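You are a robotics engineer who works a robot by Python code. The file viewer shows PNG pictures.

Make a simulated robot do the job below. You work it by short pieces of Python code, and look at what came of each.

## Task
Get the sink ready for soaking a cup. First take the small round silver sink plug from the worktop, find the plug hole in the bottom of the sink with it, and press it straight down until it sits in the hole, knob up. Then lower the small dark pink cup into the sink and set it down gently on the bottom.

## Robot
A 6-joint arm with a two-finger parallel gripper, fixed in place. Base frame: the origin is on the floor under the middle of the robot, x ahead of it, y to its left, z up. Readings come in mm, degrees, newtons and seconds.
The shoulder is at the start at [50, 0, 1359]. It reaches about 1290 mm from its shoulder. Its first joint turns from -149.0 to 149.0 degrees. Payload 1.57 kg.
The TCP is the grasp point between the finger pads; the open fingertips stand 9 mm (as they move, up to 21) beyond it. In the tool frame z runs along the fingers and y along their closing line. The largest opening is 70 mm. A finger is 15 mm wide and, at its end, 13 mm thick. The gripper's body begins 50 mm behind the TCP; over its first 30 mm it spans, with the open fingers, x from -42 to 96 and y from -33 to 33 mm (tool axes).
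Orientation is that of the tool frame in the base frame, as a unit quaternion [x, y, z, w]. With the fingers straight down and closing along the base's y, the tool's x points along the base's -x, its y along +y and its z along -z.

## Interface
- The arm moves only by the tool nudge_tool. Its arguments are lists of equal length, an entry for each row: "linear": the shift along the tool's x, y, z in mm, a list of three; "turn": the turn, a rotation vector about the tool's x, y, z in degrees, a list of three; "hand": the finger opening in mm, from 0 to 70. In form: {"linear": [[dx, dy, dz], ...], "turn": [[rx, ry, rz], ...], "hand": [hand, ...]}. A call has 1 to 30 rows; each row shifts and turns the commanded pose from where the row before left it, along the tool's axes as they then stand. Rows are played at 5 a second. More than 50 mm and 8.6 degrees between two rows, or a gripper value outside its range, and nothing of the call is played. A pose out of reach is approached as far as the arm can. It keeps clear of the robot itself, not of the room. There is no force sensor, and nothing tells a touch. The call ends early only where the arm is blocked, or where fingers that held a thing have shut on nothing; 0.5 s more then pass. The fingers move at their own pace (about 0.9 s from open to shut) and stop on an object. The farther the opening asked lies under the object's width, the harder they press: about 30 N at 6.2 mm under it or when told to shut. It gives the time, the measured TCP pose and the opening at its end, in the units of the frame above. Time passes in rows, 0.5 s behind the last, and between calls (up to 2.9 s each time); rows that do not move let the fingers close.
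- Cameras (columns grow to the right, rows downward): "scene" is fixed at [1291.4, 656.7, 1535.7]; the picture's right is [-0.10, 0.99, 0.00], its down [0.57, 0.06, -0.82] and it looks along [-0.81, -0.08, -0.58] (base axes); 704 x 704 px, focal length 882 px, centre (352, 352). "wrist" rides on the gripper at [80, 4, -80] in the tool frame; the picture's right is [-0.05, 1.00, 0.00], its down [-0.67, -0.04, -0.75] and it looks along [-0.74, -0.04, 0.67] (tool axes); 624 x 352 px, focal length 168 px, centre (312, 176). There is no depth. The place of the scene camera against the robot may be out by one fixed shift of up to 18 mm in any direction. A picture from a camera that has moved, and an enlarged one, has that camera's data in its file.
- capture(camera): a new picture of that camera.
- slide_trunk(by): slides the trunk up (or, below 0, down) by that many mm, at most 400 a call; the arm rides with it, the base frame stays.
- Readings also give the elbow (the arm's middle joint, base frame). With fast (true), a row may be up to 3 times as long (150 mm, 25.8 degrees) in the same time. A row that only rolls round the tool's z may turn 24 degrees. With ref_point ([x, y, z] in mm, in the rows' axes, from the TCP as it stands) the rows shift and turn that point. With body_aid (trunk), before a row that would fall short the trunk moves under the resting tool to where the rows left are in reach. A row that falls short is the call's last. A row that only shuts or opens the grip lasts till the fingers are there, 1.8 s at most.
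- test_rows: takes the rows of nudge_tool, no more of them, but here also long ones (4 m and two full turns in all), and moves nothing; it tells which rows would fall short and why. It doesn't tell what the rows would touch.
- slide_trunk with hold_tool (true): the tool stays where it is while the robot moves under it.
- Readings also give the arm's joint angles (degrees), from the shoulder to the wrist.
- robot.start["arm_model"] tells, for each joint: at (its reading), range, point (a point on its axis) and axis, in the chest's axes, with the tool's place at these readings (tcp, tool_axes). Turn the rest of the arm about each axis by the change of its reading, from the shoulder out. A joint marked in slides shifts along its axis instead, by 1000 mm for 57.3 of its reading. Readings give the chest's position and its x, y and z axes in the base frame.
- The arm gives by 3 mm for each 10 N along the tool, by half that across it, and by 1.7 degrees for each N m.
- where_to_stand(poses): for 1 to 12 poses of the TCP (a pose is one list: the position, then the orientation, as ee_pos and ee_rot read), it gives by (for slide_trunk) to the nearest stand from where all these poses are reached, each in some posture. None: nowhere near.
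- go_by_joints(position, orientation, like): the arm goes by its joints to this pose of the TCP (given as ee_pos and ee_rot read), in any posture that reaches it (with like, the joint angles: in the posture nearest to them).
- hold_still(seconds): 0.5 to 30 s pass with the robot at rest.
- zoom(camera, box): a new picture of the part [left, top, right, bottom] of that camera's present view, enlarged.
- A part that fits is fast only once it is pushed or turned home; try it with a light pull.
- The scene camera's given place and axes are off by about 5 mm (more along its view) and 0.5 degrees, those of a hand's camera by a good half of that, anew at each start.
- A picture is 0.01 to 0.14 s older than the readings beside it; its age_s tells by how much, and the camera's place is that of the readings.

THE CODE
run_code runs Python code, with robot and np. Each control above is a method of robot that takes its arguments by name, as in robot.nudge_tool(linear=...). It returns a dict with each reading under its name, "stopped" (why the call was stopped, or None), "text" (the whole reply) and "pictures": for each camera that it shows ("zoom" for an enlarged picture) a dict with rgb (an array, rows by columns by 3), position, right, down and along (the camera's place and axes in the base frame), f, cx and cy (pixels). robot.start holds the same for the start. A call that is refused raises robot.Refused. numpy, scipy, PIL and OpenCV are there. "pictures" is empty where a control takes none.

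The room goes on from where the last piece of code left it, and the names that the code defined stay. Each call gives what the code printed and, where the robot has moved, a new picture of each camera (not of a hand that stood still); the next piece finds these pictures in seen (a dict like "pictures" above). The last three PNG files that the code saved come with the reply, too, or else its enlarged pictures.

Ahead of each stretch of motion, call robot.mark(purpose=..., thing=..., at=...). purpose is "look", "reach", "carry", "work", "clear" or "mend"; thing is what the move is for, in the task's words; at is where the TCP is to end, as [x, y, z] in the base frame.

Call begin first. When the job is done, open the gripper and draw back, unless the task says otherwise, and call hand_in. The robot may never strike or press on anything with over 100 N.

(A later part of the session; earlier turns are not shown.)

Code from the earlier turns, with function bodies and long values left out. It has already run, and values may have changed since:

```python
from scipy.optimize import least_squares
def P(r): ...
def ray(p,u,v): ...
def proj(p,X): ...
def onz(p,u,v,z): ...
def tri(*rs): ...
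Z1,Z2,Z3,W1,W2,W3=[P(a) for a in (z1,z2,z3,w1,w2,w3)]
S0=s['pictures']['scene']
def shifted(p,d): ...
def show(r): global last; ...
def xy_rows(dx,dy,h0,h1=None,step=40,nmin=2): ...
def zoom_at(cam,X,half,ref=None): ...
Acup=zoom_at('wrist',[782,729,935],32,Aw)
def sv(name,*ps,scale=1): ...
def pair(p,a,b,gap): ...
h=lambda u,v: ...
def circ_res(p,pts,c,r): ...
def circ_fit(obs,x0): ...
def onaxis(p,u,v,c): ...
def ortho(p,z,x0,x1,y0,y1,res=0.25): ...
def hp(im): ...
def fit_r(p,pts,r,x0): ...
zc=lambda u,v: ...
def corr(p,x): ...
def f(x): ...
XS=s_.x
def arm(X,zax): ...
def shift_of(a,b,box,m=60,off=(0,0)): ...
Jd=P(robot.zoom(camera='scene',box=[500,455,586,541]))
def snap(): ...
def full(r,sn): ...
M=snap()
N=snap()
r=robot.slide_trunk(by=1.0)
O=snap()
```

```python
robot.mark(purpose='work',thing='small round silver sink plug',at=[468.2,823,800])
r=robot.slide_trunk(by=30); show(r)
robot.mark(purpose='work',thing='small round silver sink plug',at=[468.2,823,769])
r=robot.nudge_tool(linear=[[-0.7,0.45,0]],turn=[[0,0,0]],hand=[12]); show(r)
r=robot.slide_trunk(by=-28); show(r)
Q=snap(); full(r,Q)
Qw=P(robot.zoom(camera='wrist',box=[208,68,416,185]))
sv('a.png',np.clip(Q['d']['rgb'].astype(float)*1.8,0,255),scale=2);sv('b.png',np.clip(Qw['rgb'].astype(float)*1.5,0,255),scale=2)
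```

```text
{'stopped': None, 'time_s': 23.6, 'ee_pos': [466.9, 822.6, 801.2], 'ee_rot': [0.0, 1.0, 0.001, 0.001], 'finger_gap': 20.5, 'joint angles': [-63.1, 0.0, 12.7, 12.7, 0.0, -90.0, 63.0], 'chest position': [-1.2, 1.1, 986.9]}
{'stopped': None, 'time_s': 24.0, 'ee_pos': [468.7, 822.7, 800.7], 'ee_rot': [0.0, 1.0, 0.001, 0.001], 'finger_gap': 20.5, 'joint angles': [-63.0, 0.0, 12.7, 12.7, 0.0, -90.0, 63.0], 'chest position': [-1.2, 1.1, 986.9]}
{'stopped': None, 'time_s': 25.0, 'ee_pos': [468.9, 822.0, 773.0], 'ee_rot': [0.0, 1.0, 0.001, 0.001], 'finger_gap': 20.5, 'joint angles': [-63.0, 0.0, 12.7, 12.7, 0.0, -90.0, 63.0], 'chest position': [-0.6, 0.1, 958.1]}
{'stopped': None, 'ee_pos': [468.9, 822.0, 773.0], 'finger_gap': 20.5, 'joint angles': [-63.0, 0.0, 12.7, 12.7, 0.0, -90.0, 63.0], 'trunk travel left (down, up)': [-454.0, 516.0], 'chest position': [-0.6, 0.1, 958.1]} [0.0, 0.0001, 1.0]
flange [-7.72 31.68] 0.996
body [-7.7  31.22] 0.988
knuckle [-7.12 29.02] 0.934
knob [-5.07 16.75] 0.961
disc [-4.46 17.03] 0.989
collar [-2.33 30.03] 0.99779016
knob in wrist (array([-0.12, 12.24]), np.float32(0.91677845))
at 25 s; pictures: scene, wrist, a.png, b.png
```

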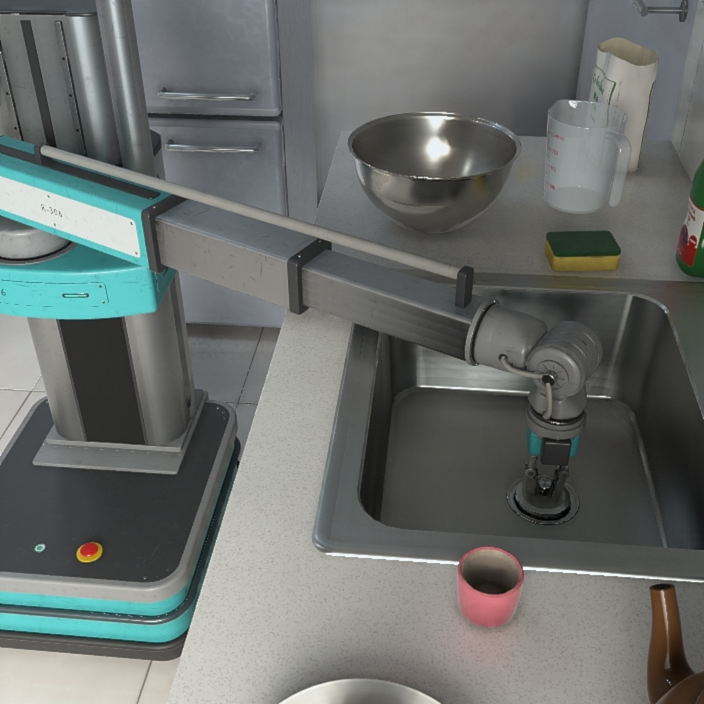

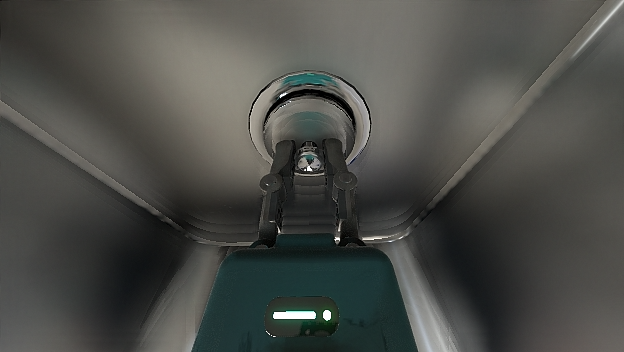

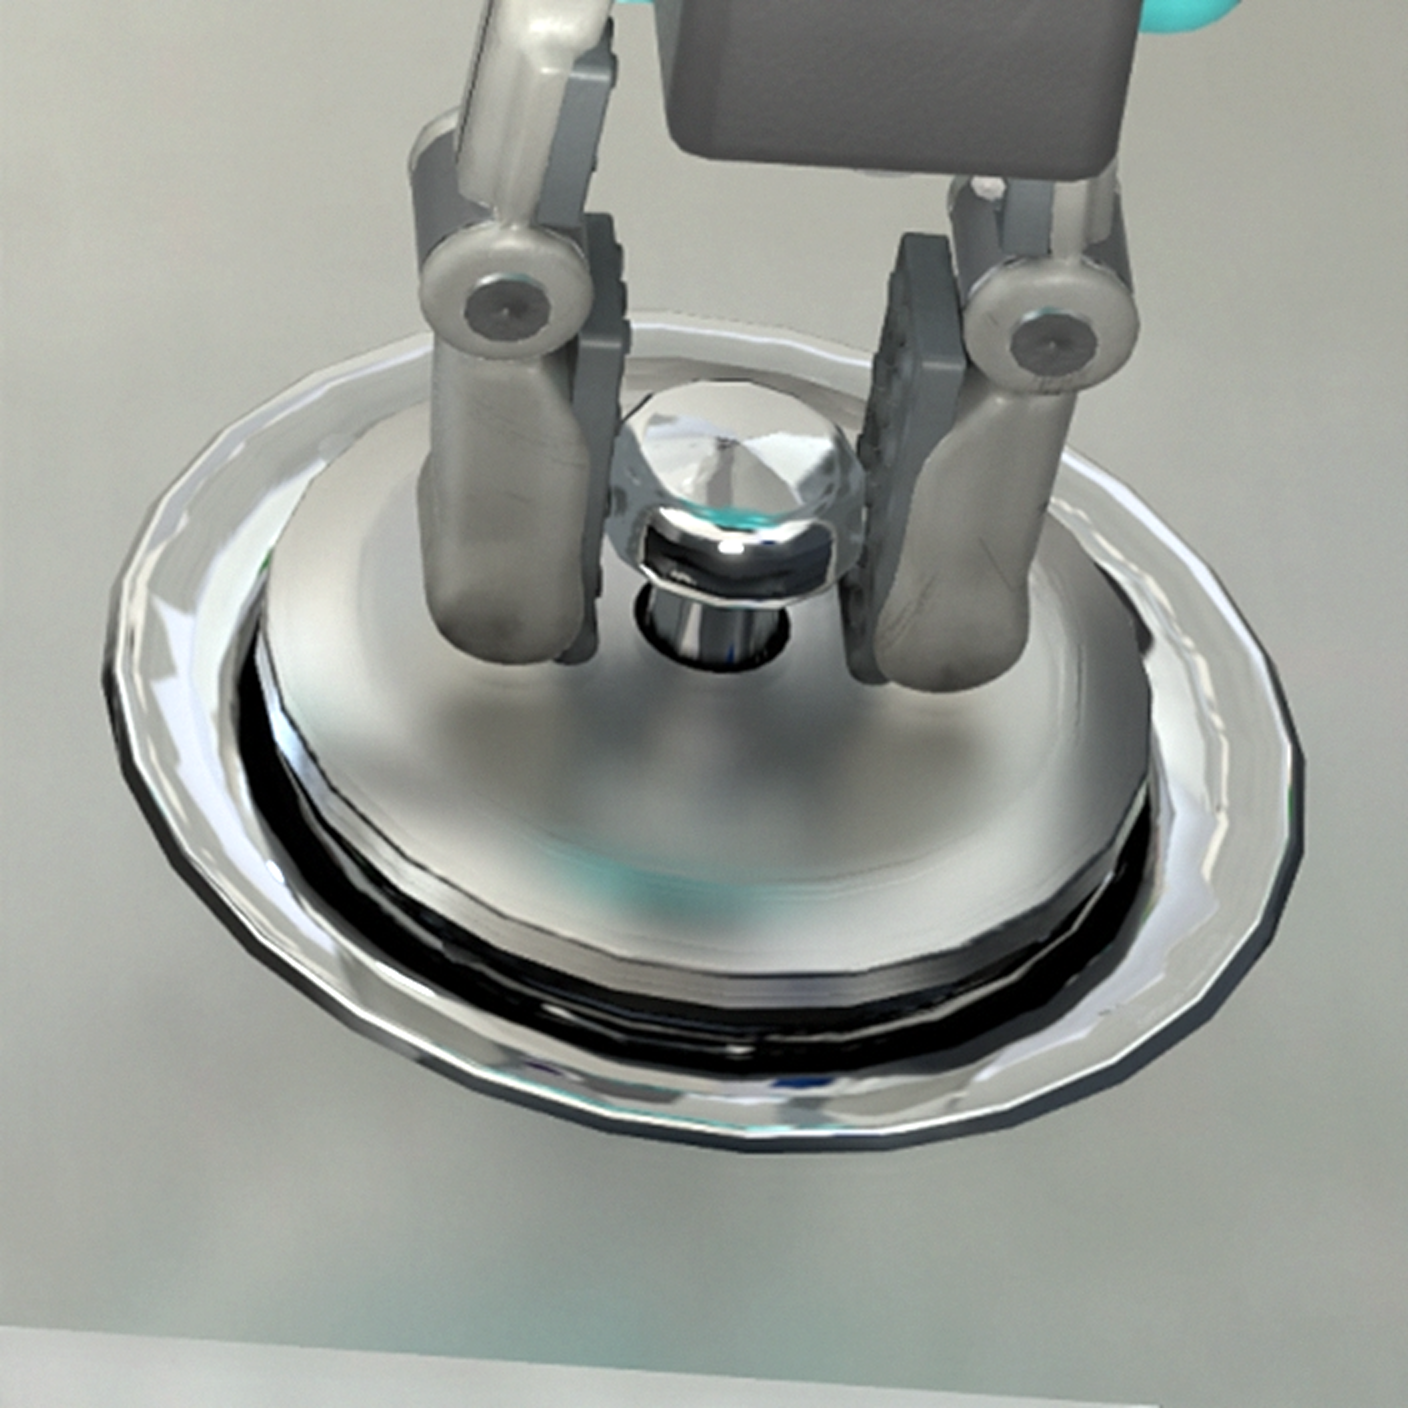

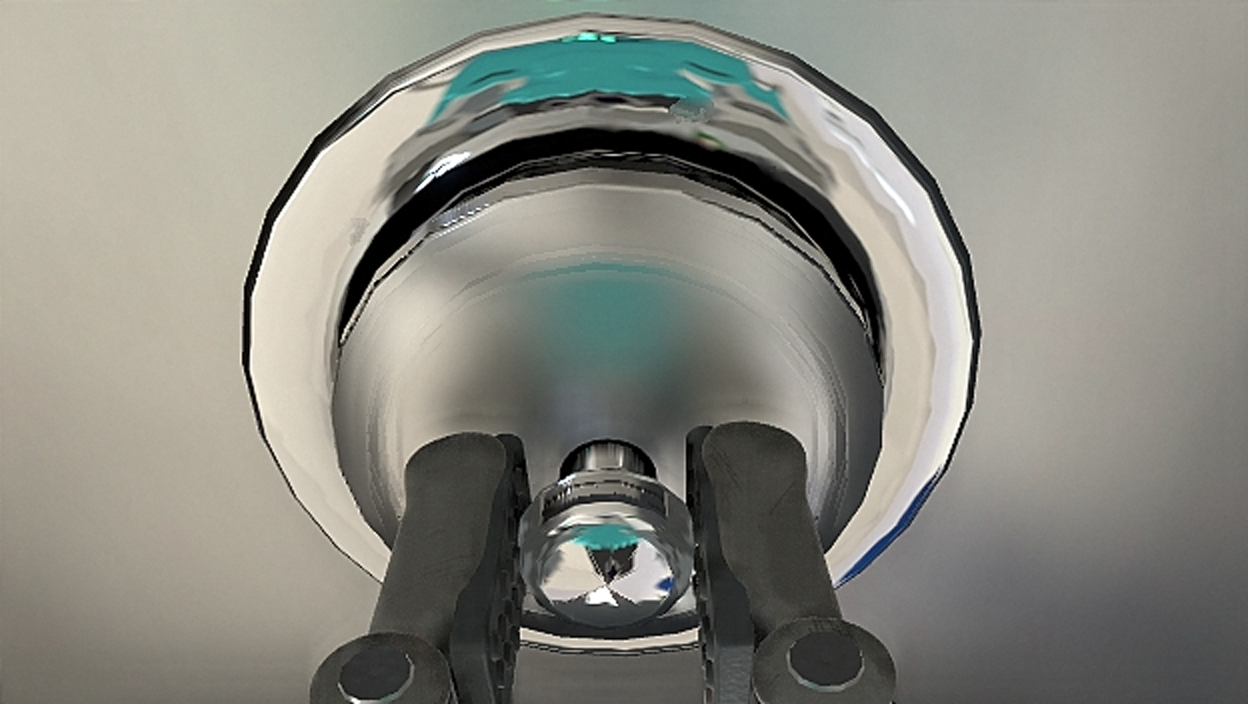

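```python
qs=corr(Q['d'],XS)
oS=[h(*a) for a in [(112,680),(126,582),(165,500),(225,430),(310,372),(420,335),(1150,510),(1225,590),(1275,675),(1293,765),(1288,850),(1262,930),(1200,1005),(1112,1068),(1005,1112),(885,1133),(750,1134),(615,1115),(485,1078),(368,1020),(268,945),(188,858),(132,765)]]
dS_=[h(*a) for a in [(262,635),(272,560),(312,488),(372,433),(1115,585),(1148,680),(1148,768),(1115,850),(1050,915),(960,955),(850,973),(730,972),(610,950),(498,910),(400,850),(325,783),(280,712)]]
oW=[h(*a) for a in [(380,580),(340,550),(298,500),(268,440),(250,365),(252,292),(275,215),(320,148),(385,92),(860,112),(922,185),(958,255),(973,328),(967,400),(943,468),(905,525),(860,568)]]
dW=[h(*a) for a in [(605,183),(685,190),(755,218),(818,262),(862,318),(884,382),(882,448),(862,510),(828,555),(395,545),(352,485),(332,418),(342,350),(375,287),(430,232),(510,198)]]
def cfit(p,pts,z):
    return least_squares(lambda x:circ_res(p,pts,[x[0],x[1],z],x[2]),[466,823,40]).x
a=cfit(qs,oS,746.2);b=cfit(Qw,oW,745)
for dz in (4,5,6): print(dz,'scene',cfit(qs,dS_,746.2+dz)-a,'wrist',cfit(Qw,dW,745+dz)-b)
off=(cfit(qs,dS_,751.4)-a+cfit(Qw,dW,750.2)-b)[:2]/2;print(off)
if np.hypot(*off)<0.7:
    r=robot.slide_trunk(by=-5.1); last=r
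    T=snap(); full(r,T)
    sv('a.png',np.clip(np.hstack([M['d']['rgb'],T['d']['rgb']]).astype(float)*1.8,0,255));sv('b.png',T['w'],scale=2)
```

```text
4 scene [ -1.38   0.15 -11.09] wrist [  2.3   -0.04 -10.45]
5 scene [ -0.34  -0.05 -11.13] wrist [  1.54   0.02 -10.78]
6 scene [  0.71  -0.25 -11.17] wrist [  0.78   0.07 -11.11]
[ 0.63 -0.03]
{'stopped': None, 'ee_pos': [469.3, 822.7, 769.2], 'finger_gap': 20.1, 'joint angles': [-63.0, 0.0, 12.7, 12.7, -0.1, -89.9, 63.1], 'trunk travel left (down, up)': [-448.0, 522.0], 'chest position': [-0.3, -0.3, 953.2]} [-0.0006, -0.0009, 1.0]
flange [-12.34  46.49] 0.991
body [-12.11  45.78] 0.976
knuckle [-9.8  43.21] 0.887
knob [-6.7  27.63] 0.932
disc [-3.78 27.54] 0.944
collar [-4.68 47.41] 0.9947197
knob in wrist (array([ 0.05, 15.43]), np.float32(0.837293))
at 26 s; pictures: scene, wrist, a.png, b.png
```

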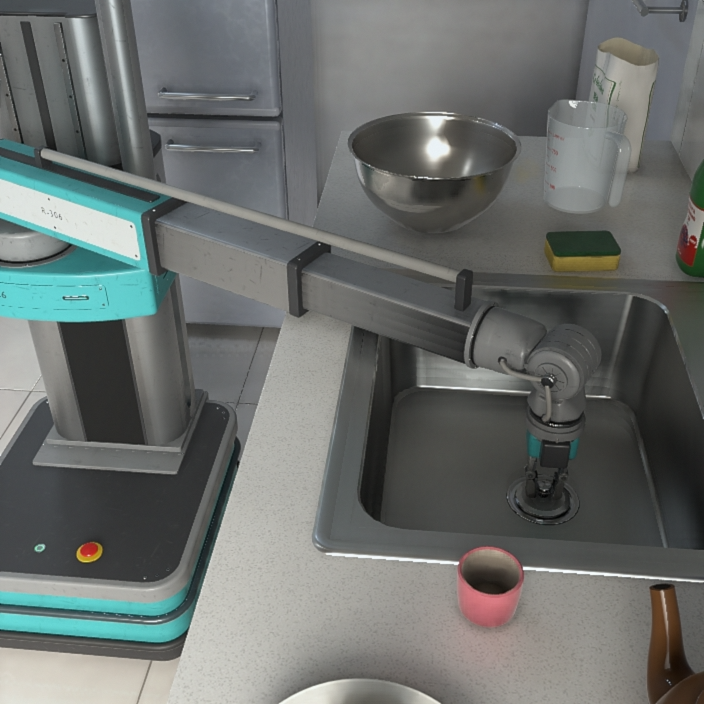

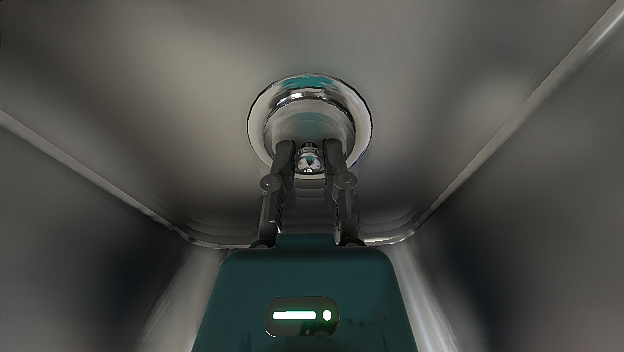

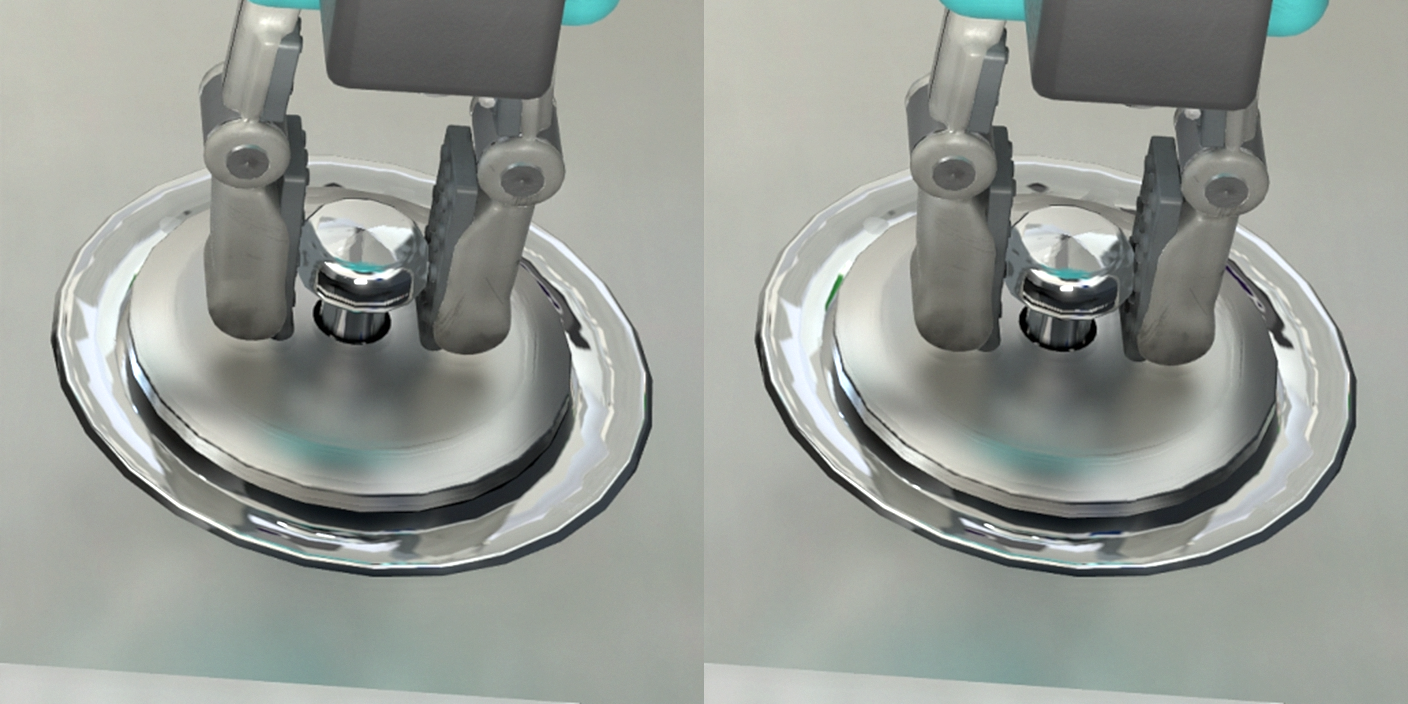

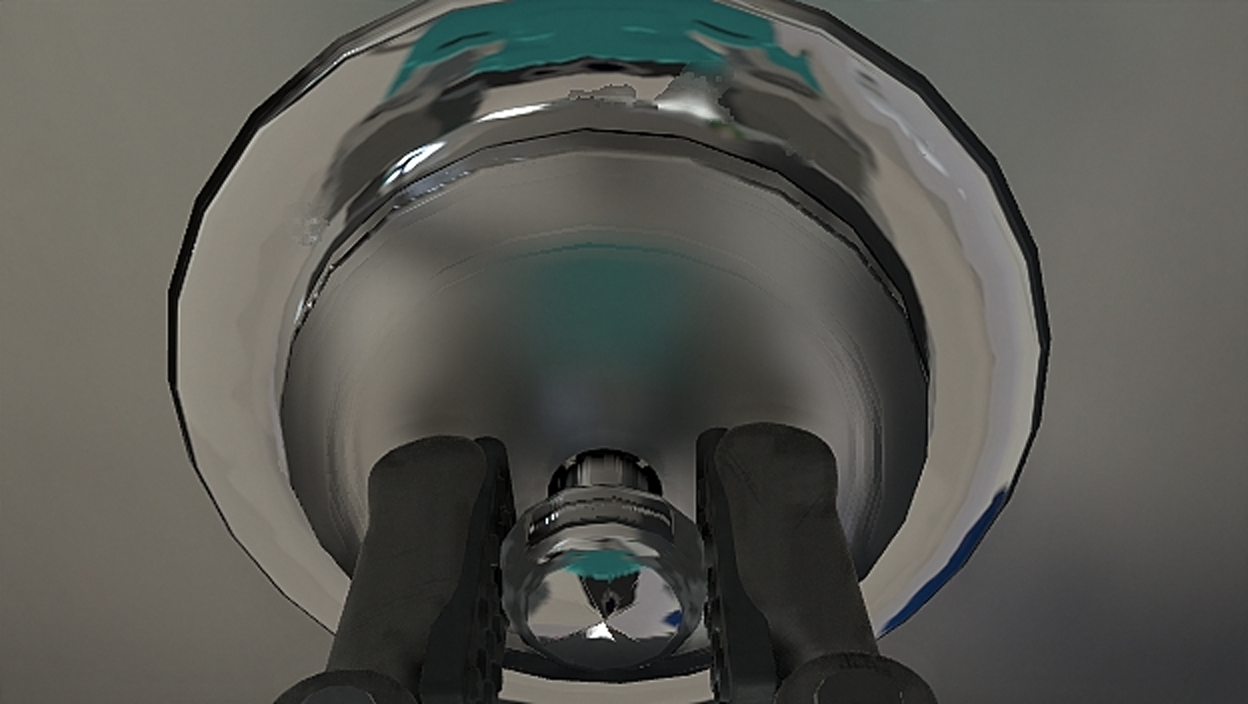

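```python
dW0=np.array([4.0,0.3,-3.5])  # wrist camera's true offset from its given place
ct,e=tri(ray(corr(Z3,XS),357,264),ray(shifted(W1,dW0),491,145),ray(shifted(Acup,dW0),367,194));print('cup top',ct,e)
print('spout',tri(ray(corr(S0,XS),662,587),ray(shifted(W3,dW0),384,188)))
robot.mark(purpose='clear',thing='small round silver sink plug',at=[469,823,1010])
r=robot.slide_trunk(by=1.2); show(r)
r=robot.nudge_tool(linear=[[0,0,0]],turn=[[0,0,0]],hand=[40]); show(r)
U=P(robot.zoom(camera='scene',box=[500,455,586,541]))
r=robot.slide_trunk(by=240); show(r)
V=P(robot.zoom(camera='scene',box=[500,455,586,541]))
Vw=zoom_at('wrist',[464,823,750],42)
for n,box in [('knob',(310,205,415,350)),('rim',(200,450,520,525))]:
    print(n,shift_of(T['d'],V,box,m=9))
sv('a.png',np.clip(V['rgb'].astype(float)*1.6,0,255));sv('b.png',Vw,scale=2)
```

```text
cup top [782.79 728.92 957.54] [np.float64(3.3714982269905454), np.float64(3.2876727051467562), np.float64(0.6446932090970022)]
spout (array([ 844.82,  845.84, 1024.59]), [np.float64(3.989821435332936), np.float64(3.989821435333153)])
{'stopped': None, 'time_s': 26.3, 'ee_pos': [469.3, 822.6, 769.2], 'ee_rot': [0.0, 1.0, 0.001, 0.001], 'finger_gap': 20.1, 'joint angles': [-63.0, 0.0, 12.7, 12.7, -0.1, -89.9, 63.1], 'chest position': [0.3, -0.4, 954.8]}
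{'stopped': None, 'time_s': 27.1, 'ee_pos': [469.3, 822.7, 768.9], 'ee_rot': [0.0, 1.0, 0.001, 0.001], 'finger_gap': 39.3, 'joint angles': [-63.0, 0.0, 12.7, 12.7, -0.1, -89.8, 63.1], 'chest position': [0.5, 0.0, 954.9]}
{'stopped': None, 'time_s': 30.2, 'ee_pos': [469.6, 823.4, 1009.1], 'ee_rot': [0.0, 1.0, 0.001, 0.001], 'finger_gap': 39.3, 'joint angles': [-63.0, 0.0, 12.7, 12.7, -0.1, -89.8, 63.1], 'chest position': [0.8, 0.9, 1194.5]}
knob (array([-0.34, -0.73]), np.float32(0.8720143))
rim (array([-0.98, -0.62]), np.float32(0.8956616))
at 30 s; pictures: scene, wrist, a.png, b.png
```

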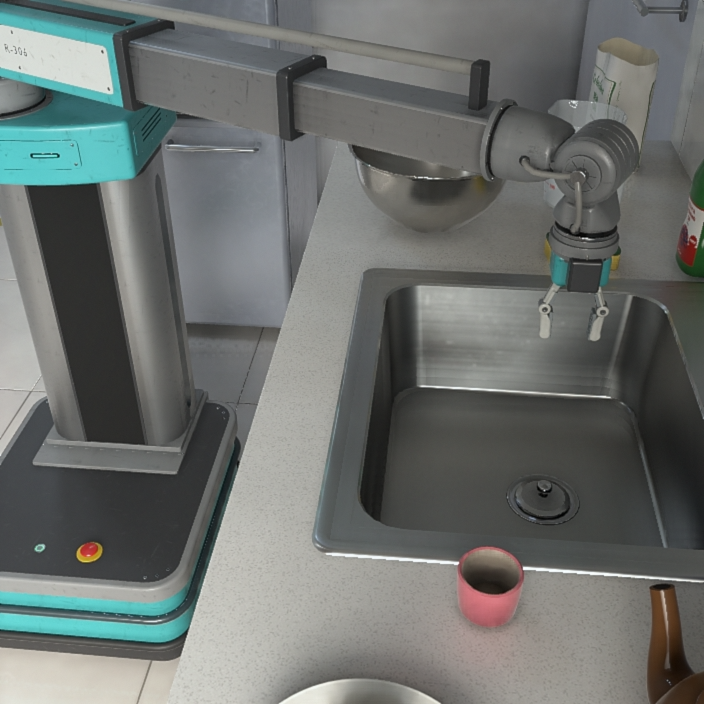

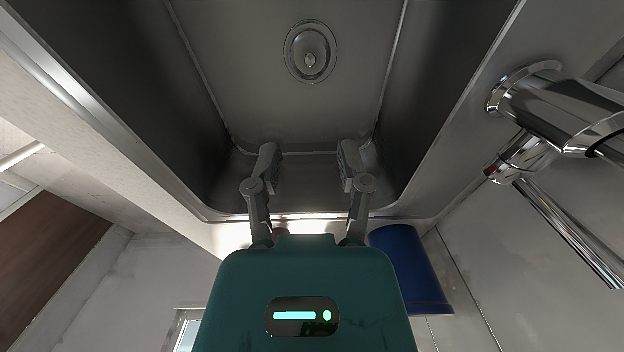

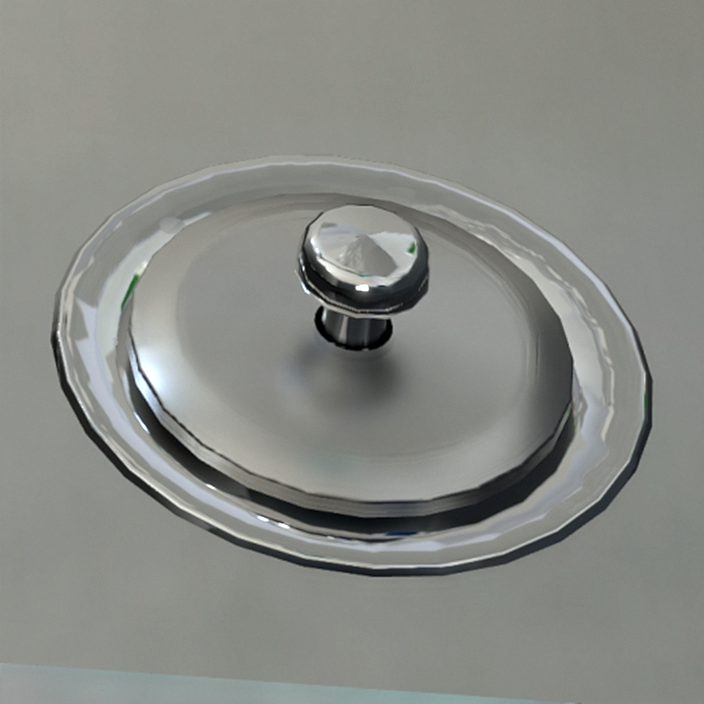

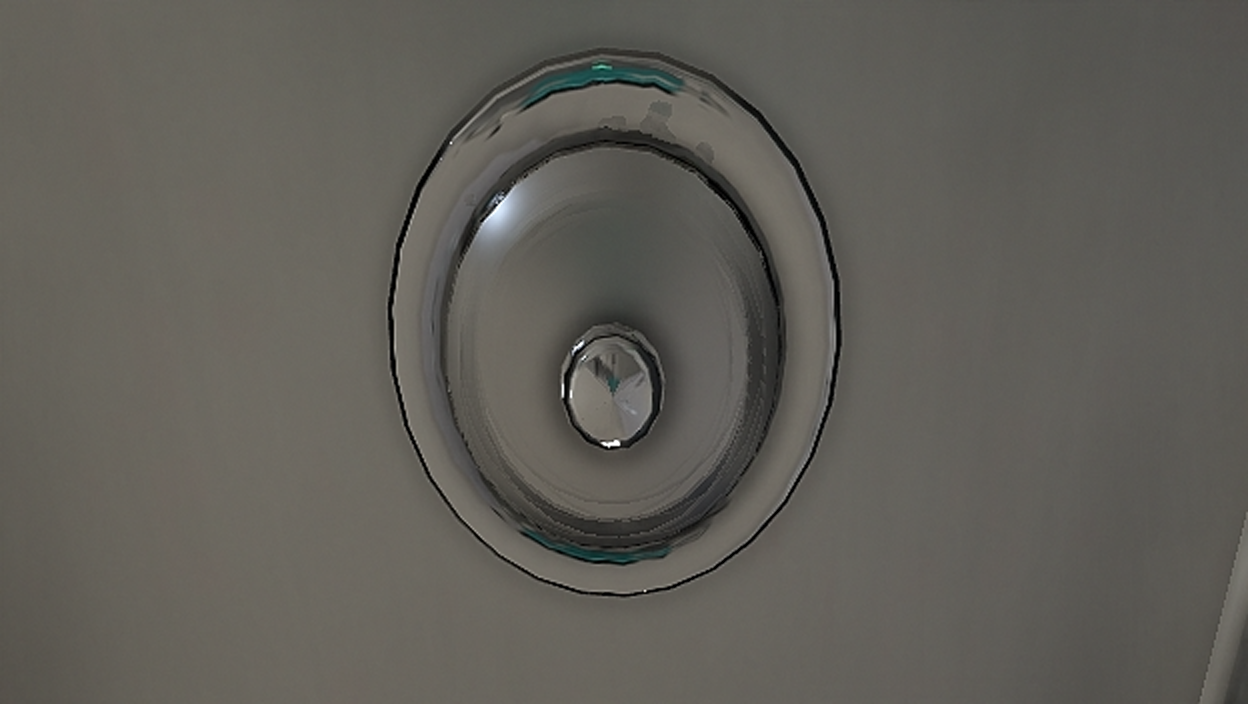

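```python
q=corr(Z3,XS)
foot=[(185,503),(205,530),(250,563),(300,582),(350,587),(400,580),(450,556),(485,522)]
rim=[(162,240),(175,195),(215,152),(270,125),(340,116),(410,126),(470,155),(520,200),(548,255),(551,300),(530,352),(490,388),(430,410),(370,414),(300,402),(240,372),(195,330),(170,285)]
f0=least_squares(lambda x:circ_res(q,foot,[x[0],x[1],916.1],x[2]),[783,729,25]);print('foot',f0.x,np.std(f0.fun))
for z in (958,962,966,970):
    f1=least_squares(lambda x:circ_res(q,rim,[x[0],x[1],z],x[2]),[783,729,25]);print(z,f1.x,np.std(f1.fun))
rimA=[(250,275),(253,225),(275,180),(310,135),(350,103),(395,80),(435,75),(468,88),(485,120),(483,160),(465,205),(430,250),(385,287),(340,308),(300,312),(268,302)]
print(circ_fit([(shifted(q,np.array([0,0,-5])),rim),(shifted(Acup,dW0),rimA)],[783,729,958,27]))
```

```text
foot [779.71 731.23  24.78] 0.1561136409313762
958 [779.84 731.7   27.84] 0.12430120986764731
962 [783.37 731.27  27.65] 0.12344846117750183
966 [786.91 730.84  27.46] 0.12259571248736824
970 [790.44 730.41  27.27] 0.12174296379723926
(array([785.03, 730.06, 958.26,  27.64]), np.float64(0.9460655702150353))
at 30 s; pictures: none, as the robot has not moved
```

```python
robot.mark(purpose='reach',thing='small dark pink cup',at=[783.5,730.5,945])
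rows=xy_rows(783.5-469.2,730.0-823.0,40,70,step=42)
print(robot.test_rows(**rows)['text'])
r=robot.nudge_tool(**rows); show(r); W_pos=np.array(r['ee_pos'])
Ww=P(robot.zoom(camera='wrist',box=[188,66,436,206]))
Ws=P(robot.zoom(camera='scene',box=[412,475,582,645]))
sv('a.png',Ww,scale=2);sv('b.png',Ws,scale=2)
```

```text
every row is in reach
{'stopped': None, 'time_s': 33.2, 'ee_pos': [783.2, 731.3, 1008.2], 'ee_rot': [0.001, 1.0, 0.0, -0.001], 'finger_gap': 68.2, 'joint angles': [-44.9, 0.0, 15.9, 15.9, 0.1, -90.1, 44.9], 'chest position': [0.8, 0.8, 1194.4]}
at 33 s; pictures: scene, wrist, a.png, b.png
```

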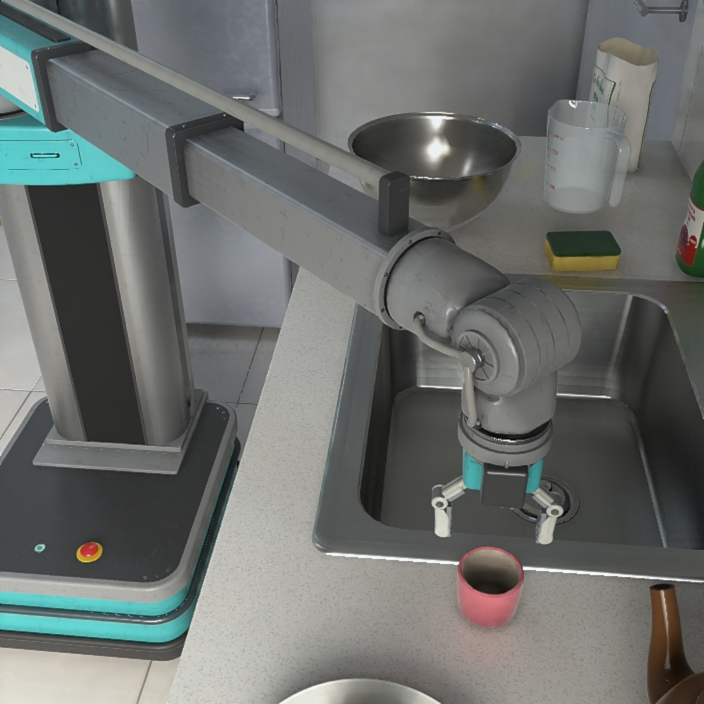

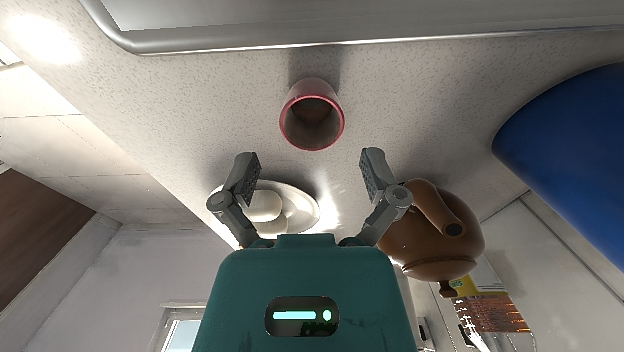

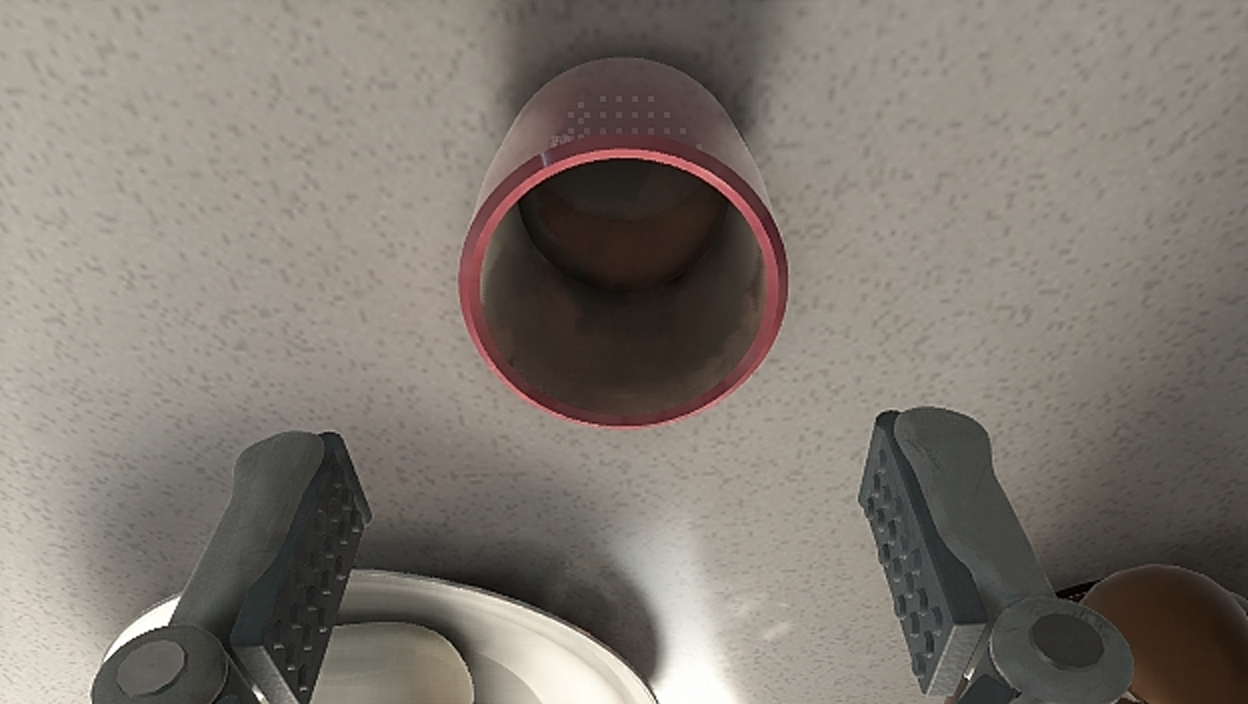

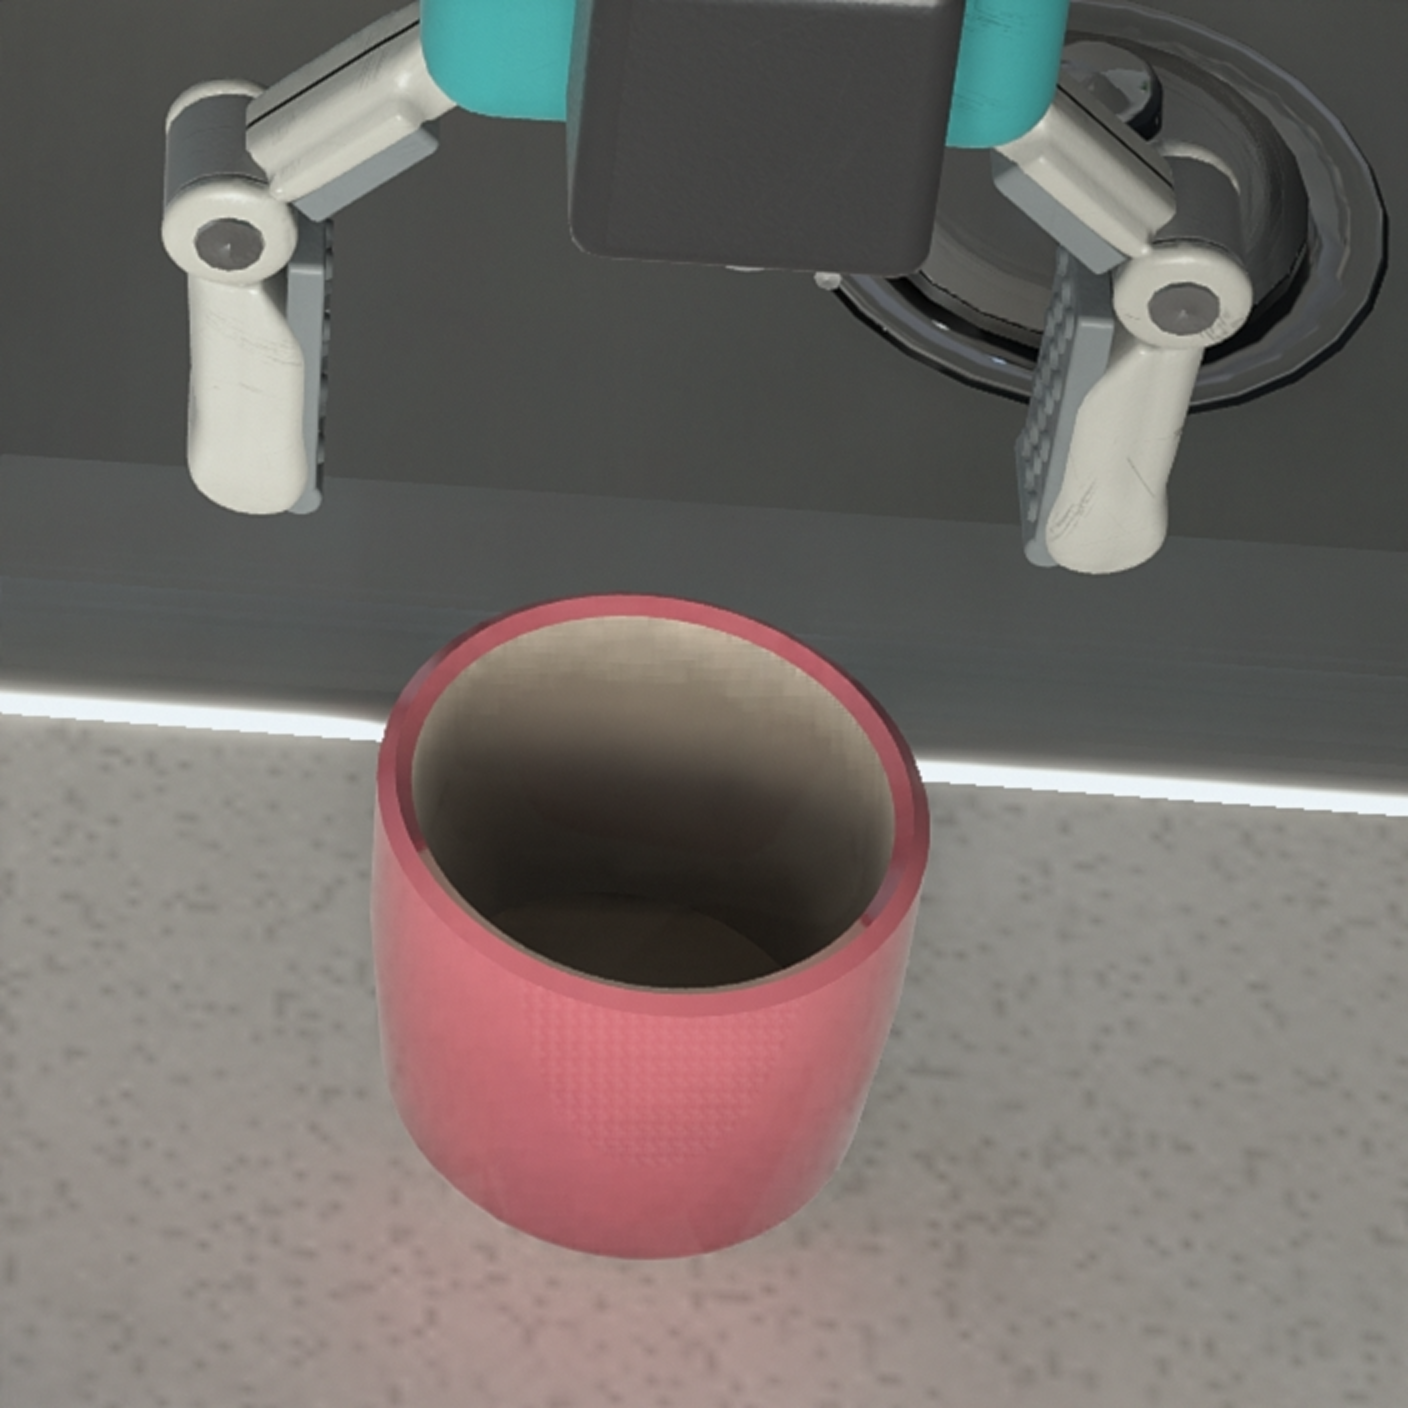

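```python
tipfar,_=pair(Ww,h(371,518),h(859,500),68.2);tipnear,_=pair(Ww,h(340,440),h(877,418),68.2)
cen=(tipfar+tipnear)/2
ts,_=pair(corr(Ws,XS),h(322,500),h(1024,552),68.2);d=tipfar-ts;print(tipfar,tipnear,ts,cen-Ww['position'])
rimW=[h(*a) for a in [(620,143),(690,156),(745,192),(780,245),(788,290),(775,340),(740,388),(690,418),(625,431),(560,419),(505,385),(470,335),(459,285),(470,235),(505,188),(555,156)]]
x,e=circ_fit([(shifted(corr(Z3,XS),d),rim),(Ww,rimW)],[783,730,960,27]);print(x,e,x[:3]-cen)
for z in (910,913,916):
    f0=least_squares(lambda y:circ_res(shifted(corr(Z3,XS),d),foot,[y[0],y[1],z],y[2]),[783,729,25]);print(z,f0.x)
```

```text
[ 785.57  729.24 1004.34] [ 771.14  729.24 1004.46] [ 786.89  729.32 1005.38] [ 75.95  -5.96 -83.4 ]
[781.23 731.16 960.    27.56] 0.24514817212337922 [  2.88   1.92 -44.4 ]
910 [774.22 731.66  24.99]
913 [776.7  731.36  24.87]
916 [779.17 731.06  24.75]
at 33 s; pictures: none, as the robot has not moved
```

```python
robot.mark(purpose='reach',thing='small dark pink cup',at=[786,733,948])
r=robot.nudge_tool(linear=[[-2.7,1.9,0]],turn=[[0,0,0]],hand=[70]); show(r)
r=robot.slide_trunk(by=-60); show(r)
Xs0=P(robot.zoom(camera='scene',box=[412,485,582,655]))
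if r['stopped'] is None:
    r=robot.nudge_tool(linear=[[0,0,0]],turn=[[0,0,0]],hand=[50]); show(r); X_pos=np.array(r['ee_pos']);X_r=r
Xs=P(robot.zoom(camera='scene',box=[412,485,582,655]))
Xw=P(robot.zoom(camera='wrist',box=[188,86,436,226]))
sv('a.png',np.hstack([Xs0['rgb'],Xs['rgb']]));sv('b.png',Xw,scale=2)
```

```text
{'stopped': None, 'time_s': 33.7, 'ee_pos': [784.0, 732.1, 1009.1], 'ee_rot': [0.001, 1.0, 0.0, -0.001], 'finger_gap': 68.2, 'joint angles': [-44.9, 0.0, 16.0, 16.0, 0.1, -90.1, 44.9], 'chest position': [0.9, 0.9, 1194.4]}
{'stopped': None, 'time_s': 35.0, 'ee_pos': [785.1, 732.6, 949.3], 'ee_rot': [0.001, 1.0, 0.0, -0.001], 'finger_gap': 68.2, 'joint angles': [-44.9, 0.0, 16.0, 16.0, 0.1, -90.1, 44.9], 'chest position': [0.5, 0.0, 1134.9]}
{'stopped': None, 'time_s': 35.7, 'ee_pos': [785.4, 732.7, 948.8], 'ee_rot': [0.001, 1.0, 0.0, -0.001], 'finger_gap': 54.9, 'joint angles': [-44.9, 0.0, 16.0, 16.0, 0.1, -90.1, 44.9], 'chest position': [-0.1, -0.2, 1134.0]}
at 36 s; pictures: scene, wrist, a.png, b.png
```

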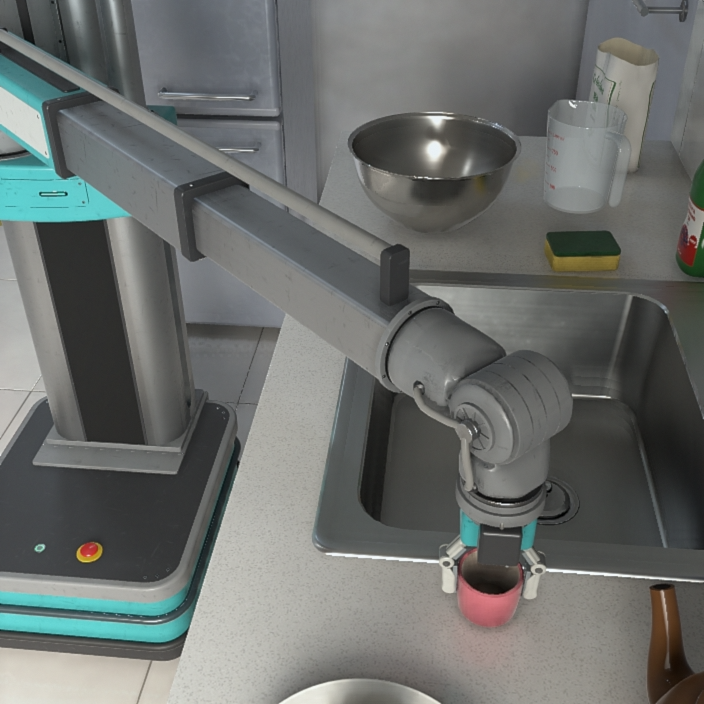

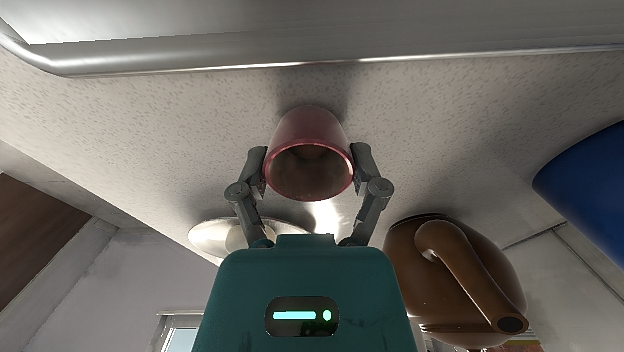

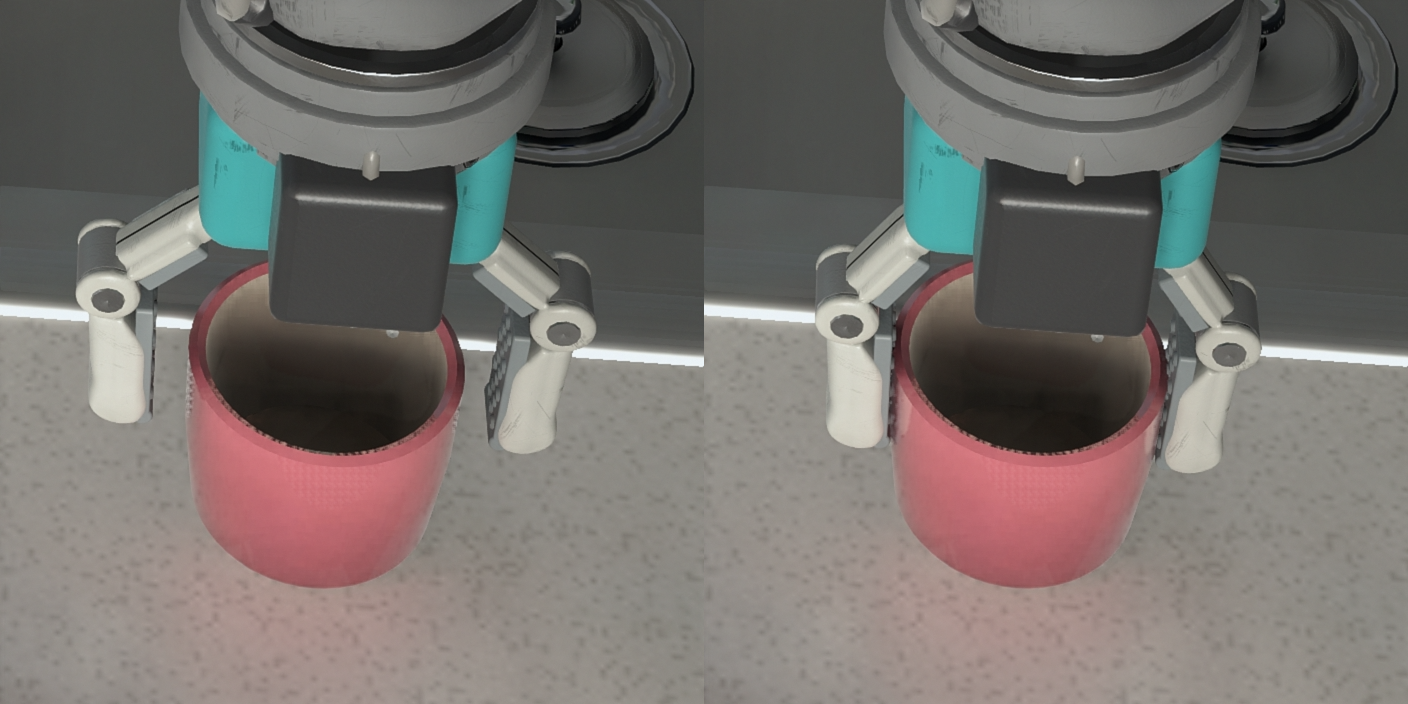

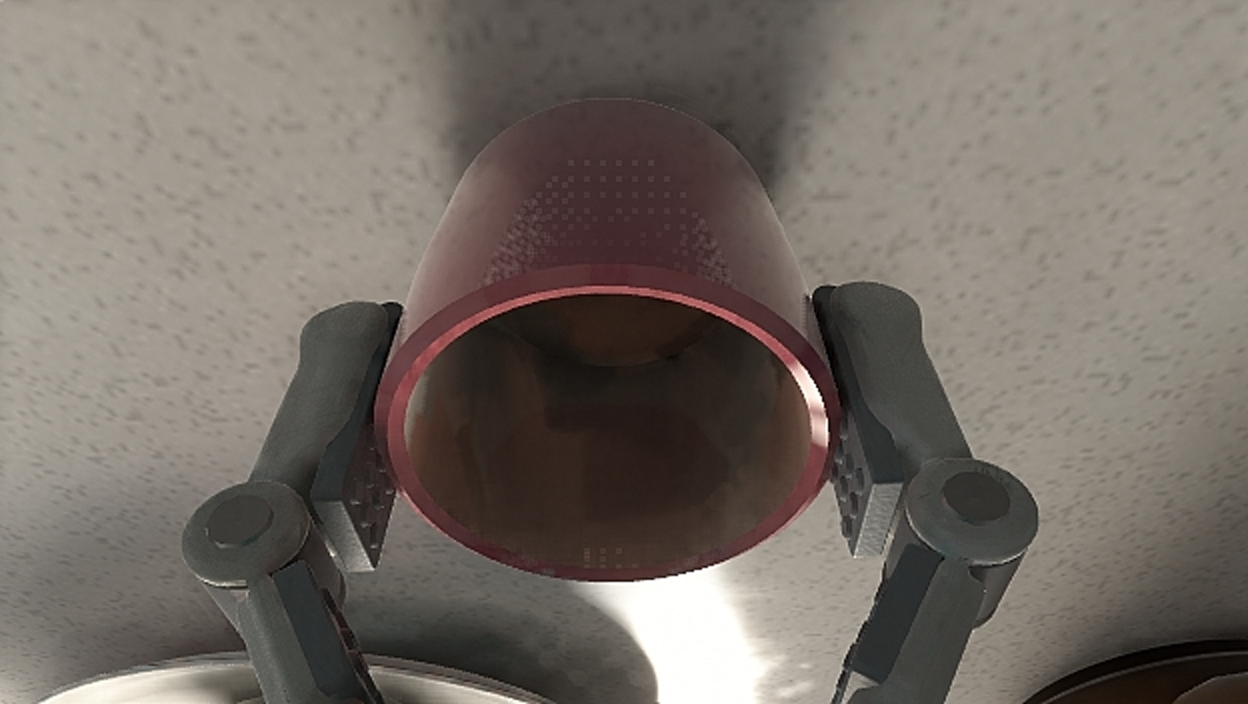

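```python
print(X_r['trunk travel left (down, up)'])
robot.mark(purpose='carry',thing='small dark pink cup',at=[400,742,778])
r=robot.slide_trunk(by=45); show(r)
Yw=P(robot.zoom(camera='wrist',box=[188,86,436,226]))
sh,c=shift_of(Xw,Yw,(205,120,400,295),m=20);print('cup in hand',sh,c)
if r['finger_gap']>53 and np.hypot(*sh)<4:
    rows=xy_rows(400-785.5,742-732.7,50,step=38)
    r=robot.nudge_tool(**rows); show(r)
    Yw=P(robot.zoom(camera='wrist',box=[188,86,436,226]))
    sh,c=shift_of(Xw,Yw,(205,120,400,295),m=20);print('cup in hand',sh,c)
    q=corr(P(robot.capture(camera='scene')),XS)
    Yf=P(robot.zoom(camera='scene',box=[350,50,570,270]))
    sv('a.png',Yf);sv('b.png',Yw,scale=2)
```

```text
[-630.0, 340.0]
{'stopped': 'the held thing left the tool; the commanded pose is now the measured one', 'time_s': 37.7, 'ee_pos': [785.3, 733.9, 992.3], 'ee_rot': [0.001, 1.0, 0.0, -0.001], 'finger_gap': 49.5, 'joint angles': [-44.9, 0.0, 16.0, 16.0, 0.0, -90.2, 44.9], 'chest position': [-0.2, -0.6, 1178.4]}
cup in hand [-20.    19.29] 0.22196694
at 38 s; pictures: scene, wrist, 172_zoom.png
```

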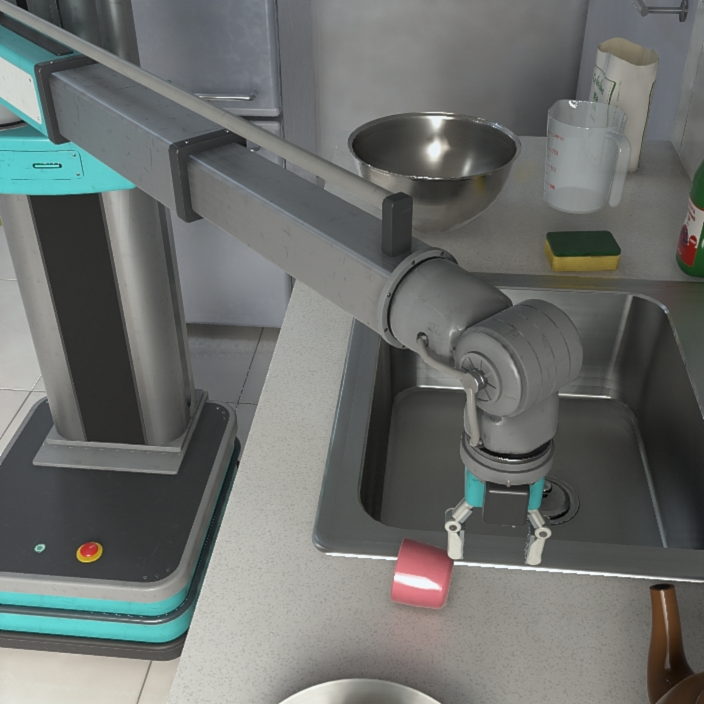

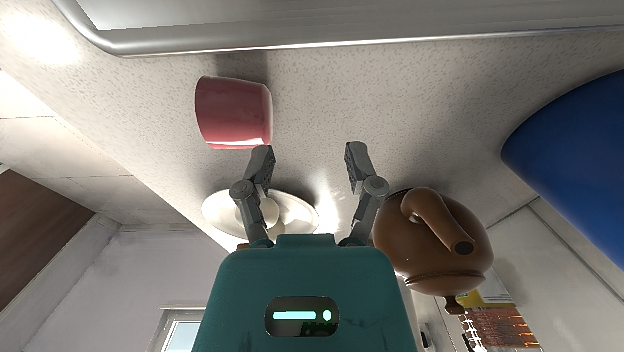

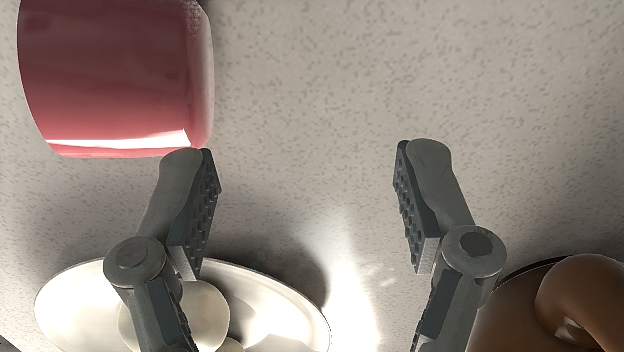

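```python
print(last['text'])
Y_pos=np.array(last['ee_pos'])
Ys=P(robot.zoom(camera='scene',box=[362,512,482,632]))
Ys2=P(robot.zoom(camera='scene',box=[375,460,565,650]))
Yw=P(robot.zoom(camera='wrist',box=[150,62,327,162]))
Yw2=P(robot.zoom(camera='wrist',box=[160,62,426,212]))
sv('a.png',Ys2,scale=2);sv('b.png',Yw,scale=2);sv('c.png',Ys,scale=2)
```

```text
time_s: 37.7
ee_pos: [785.3, 733.9, 992.3]
ee_rot: [0.001, 1.0, 0.0, -0.001]
finger_gap: 49.5
joint angles: [-44.9, 0.0, 16.0, 16.0, 0.0, -90.2, 44.9]
elbow: [715.2, 662.6, 1176.8]
trunk travel left (down, up): [-675.0, 295.0]
chest position: [-0.2, -0.6, 1178.4]
chest axes: [[1.0, 0.0, -0.0001], [0.0, 1.0, -0.0001], [0.0001, 0.0001, 1.0]]
stopped: the held thing left the tool; the commanded pose is now the measured one
at 38 s; pictures: a.png, b.png, c.png
```

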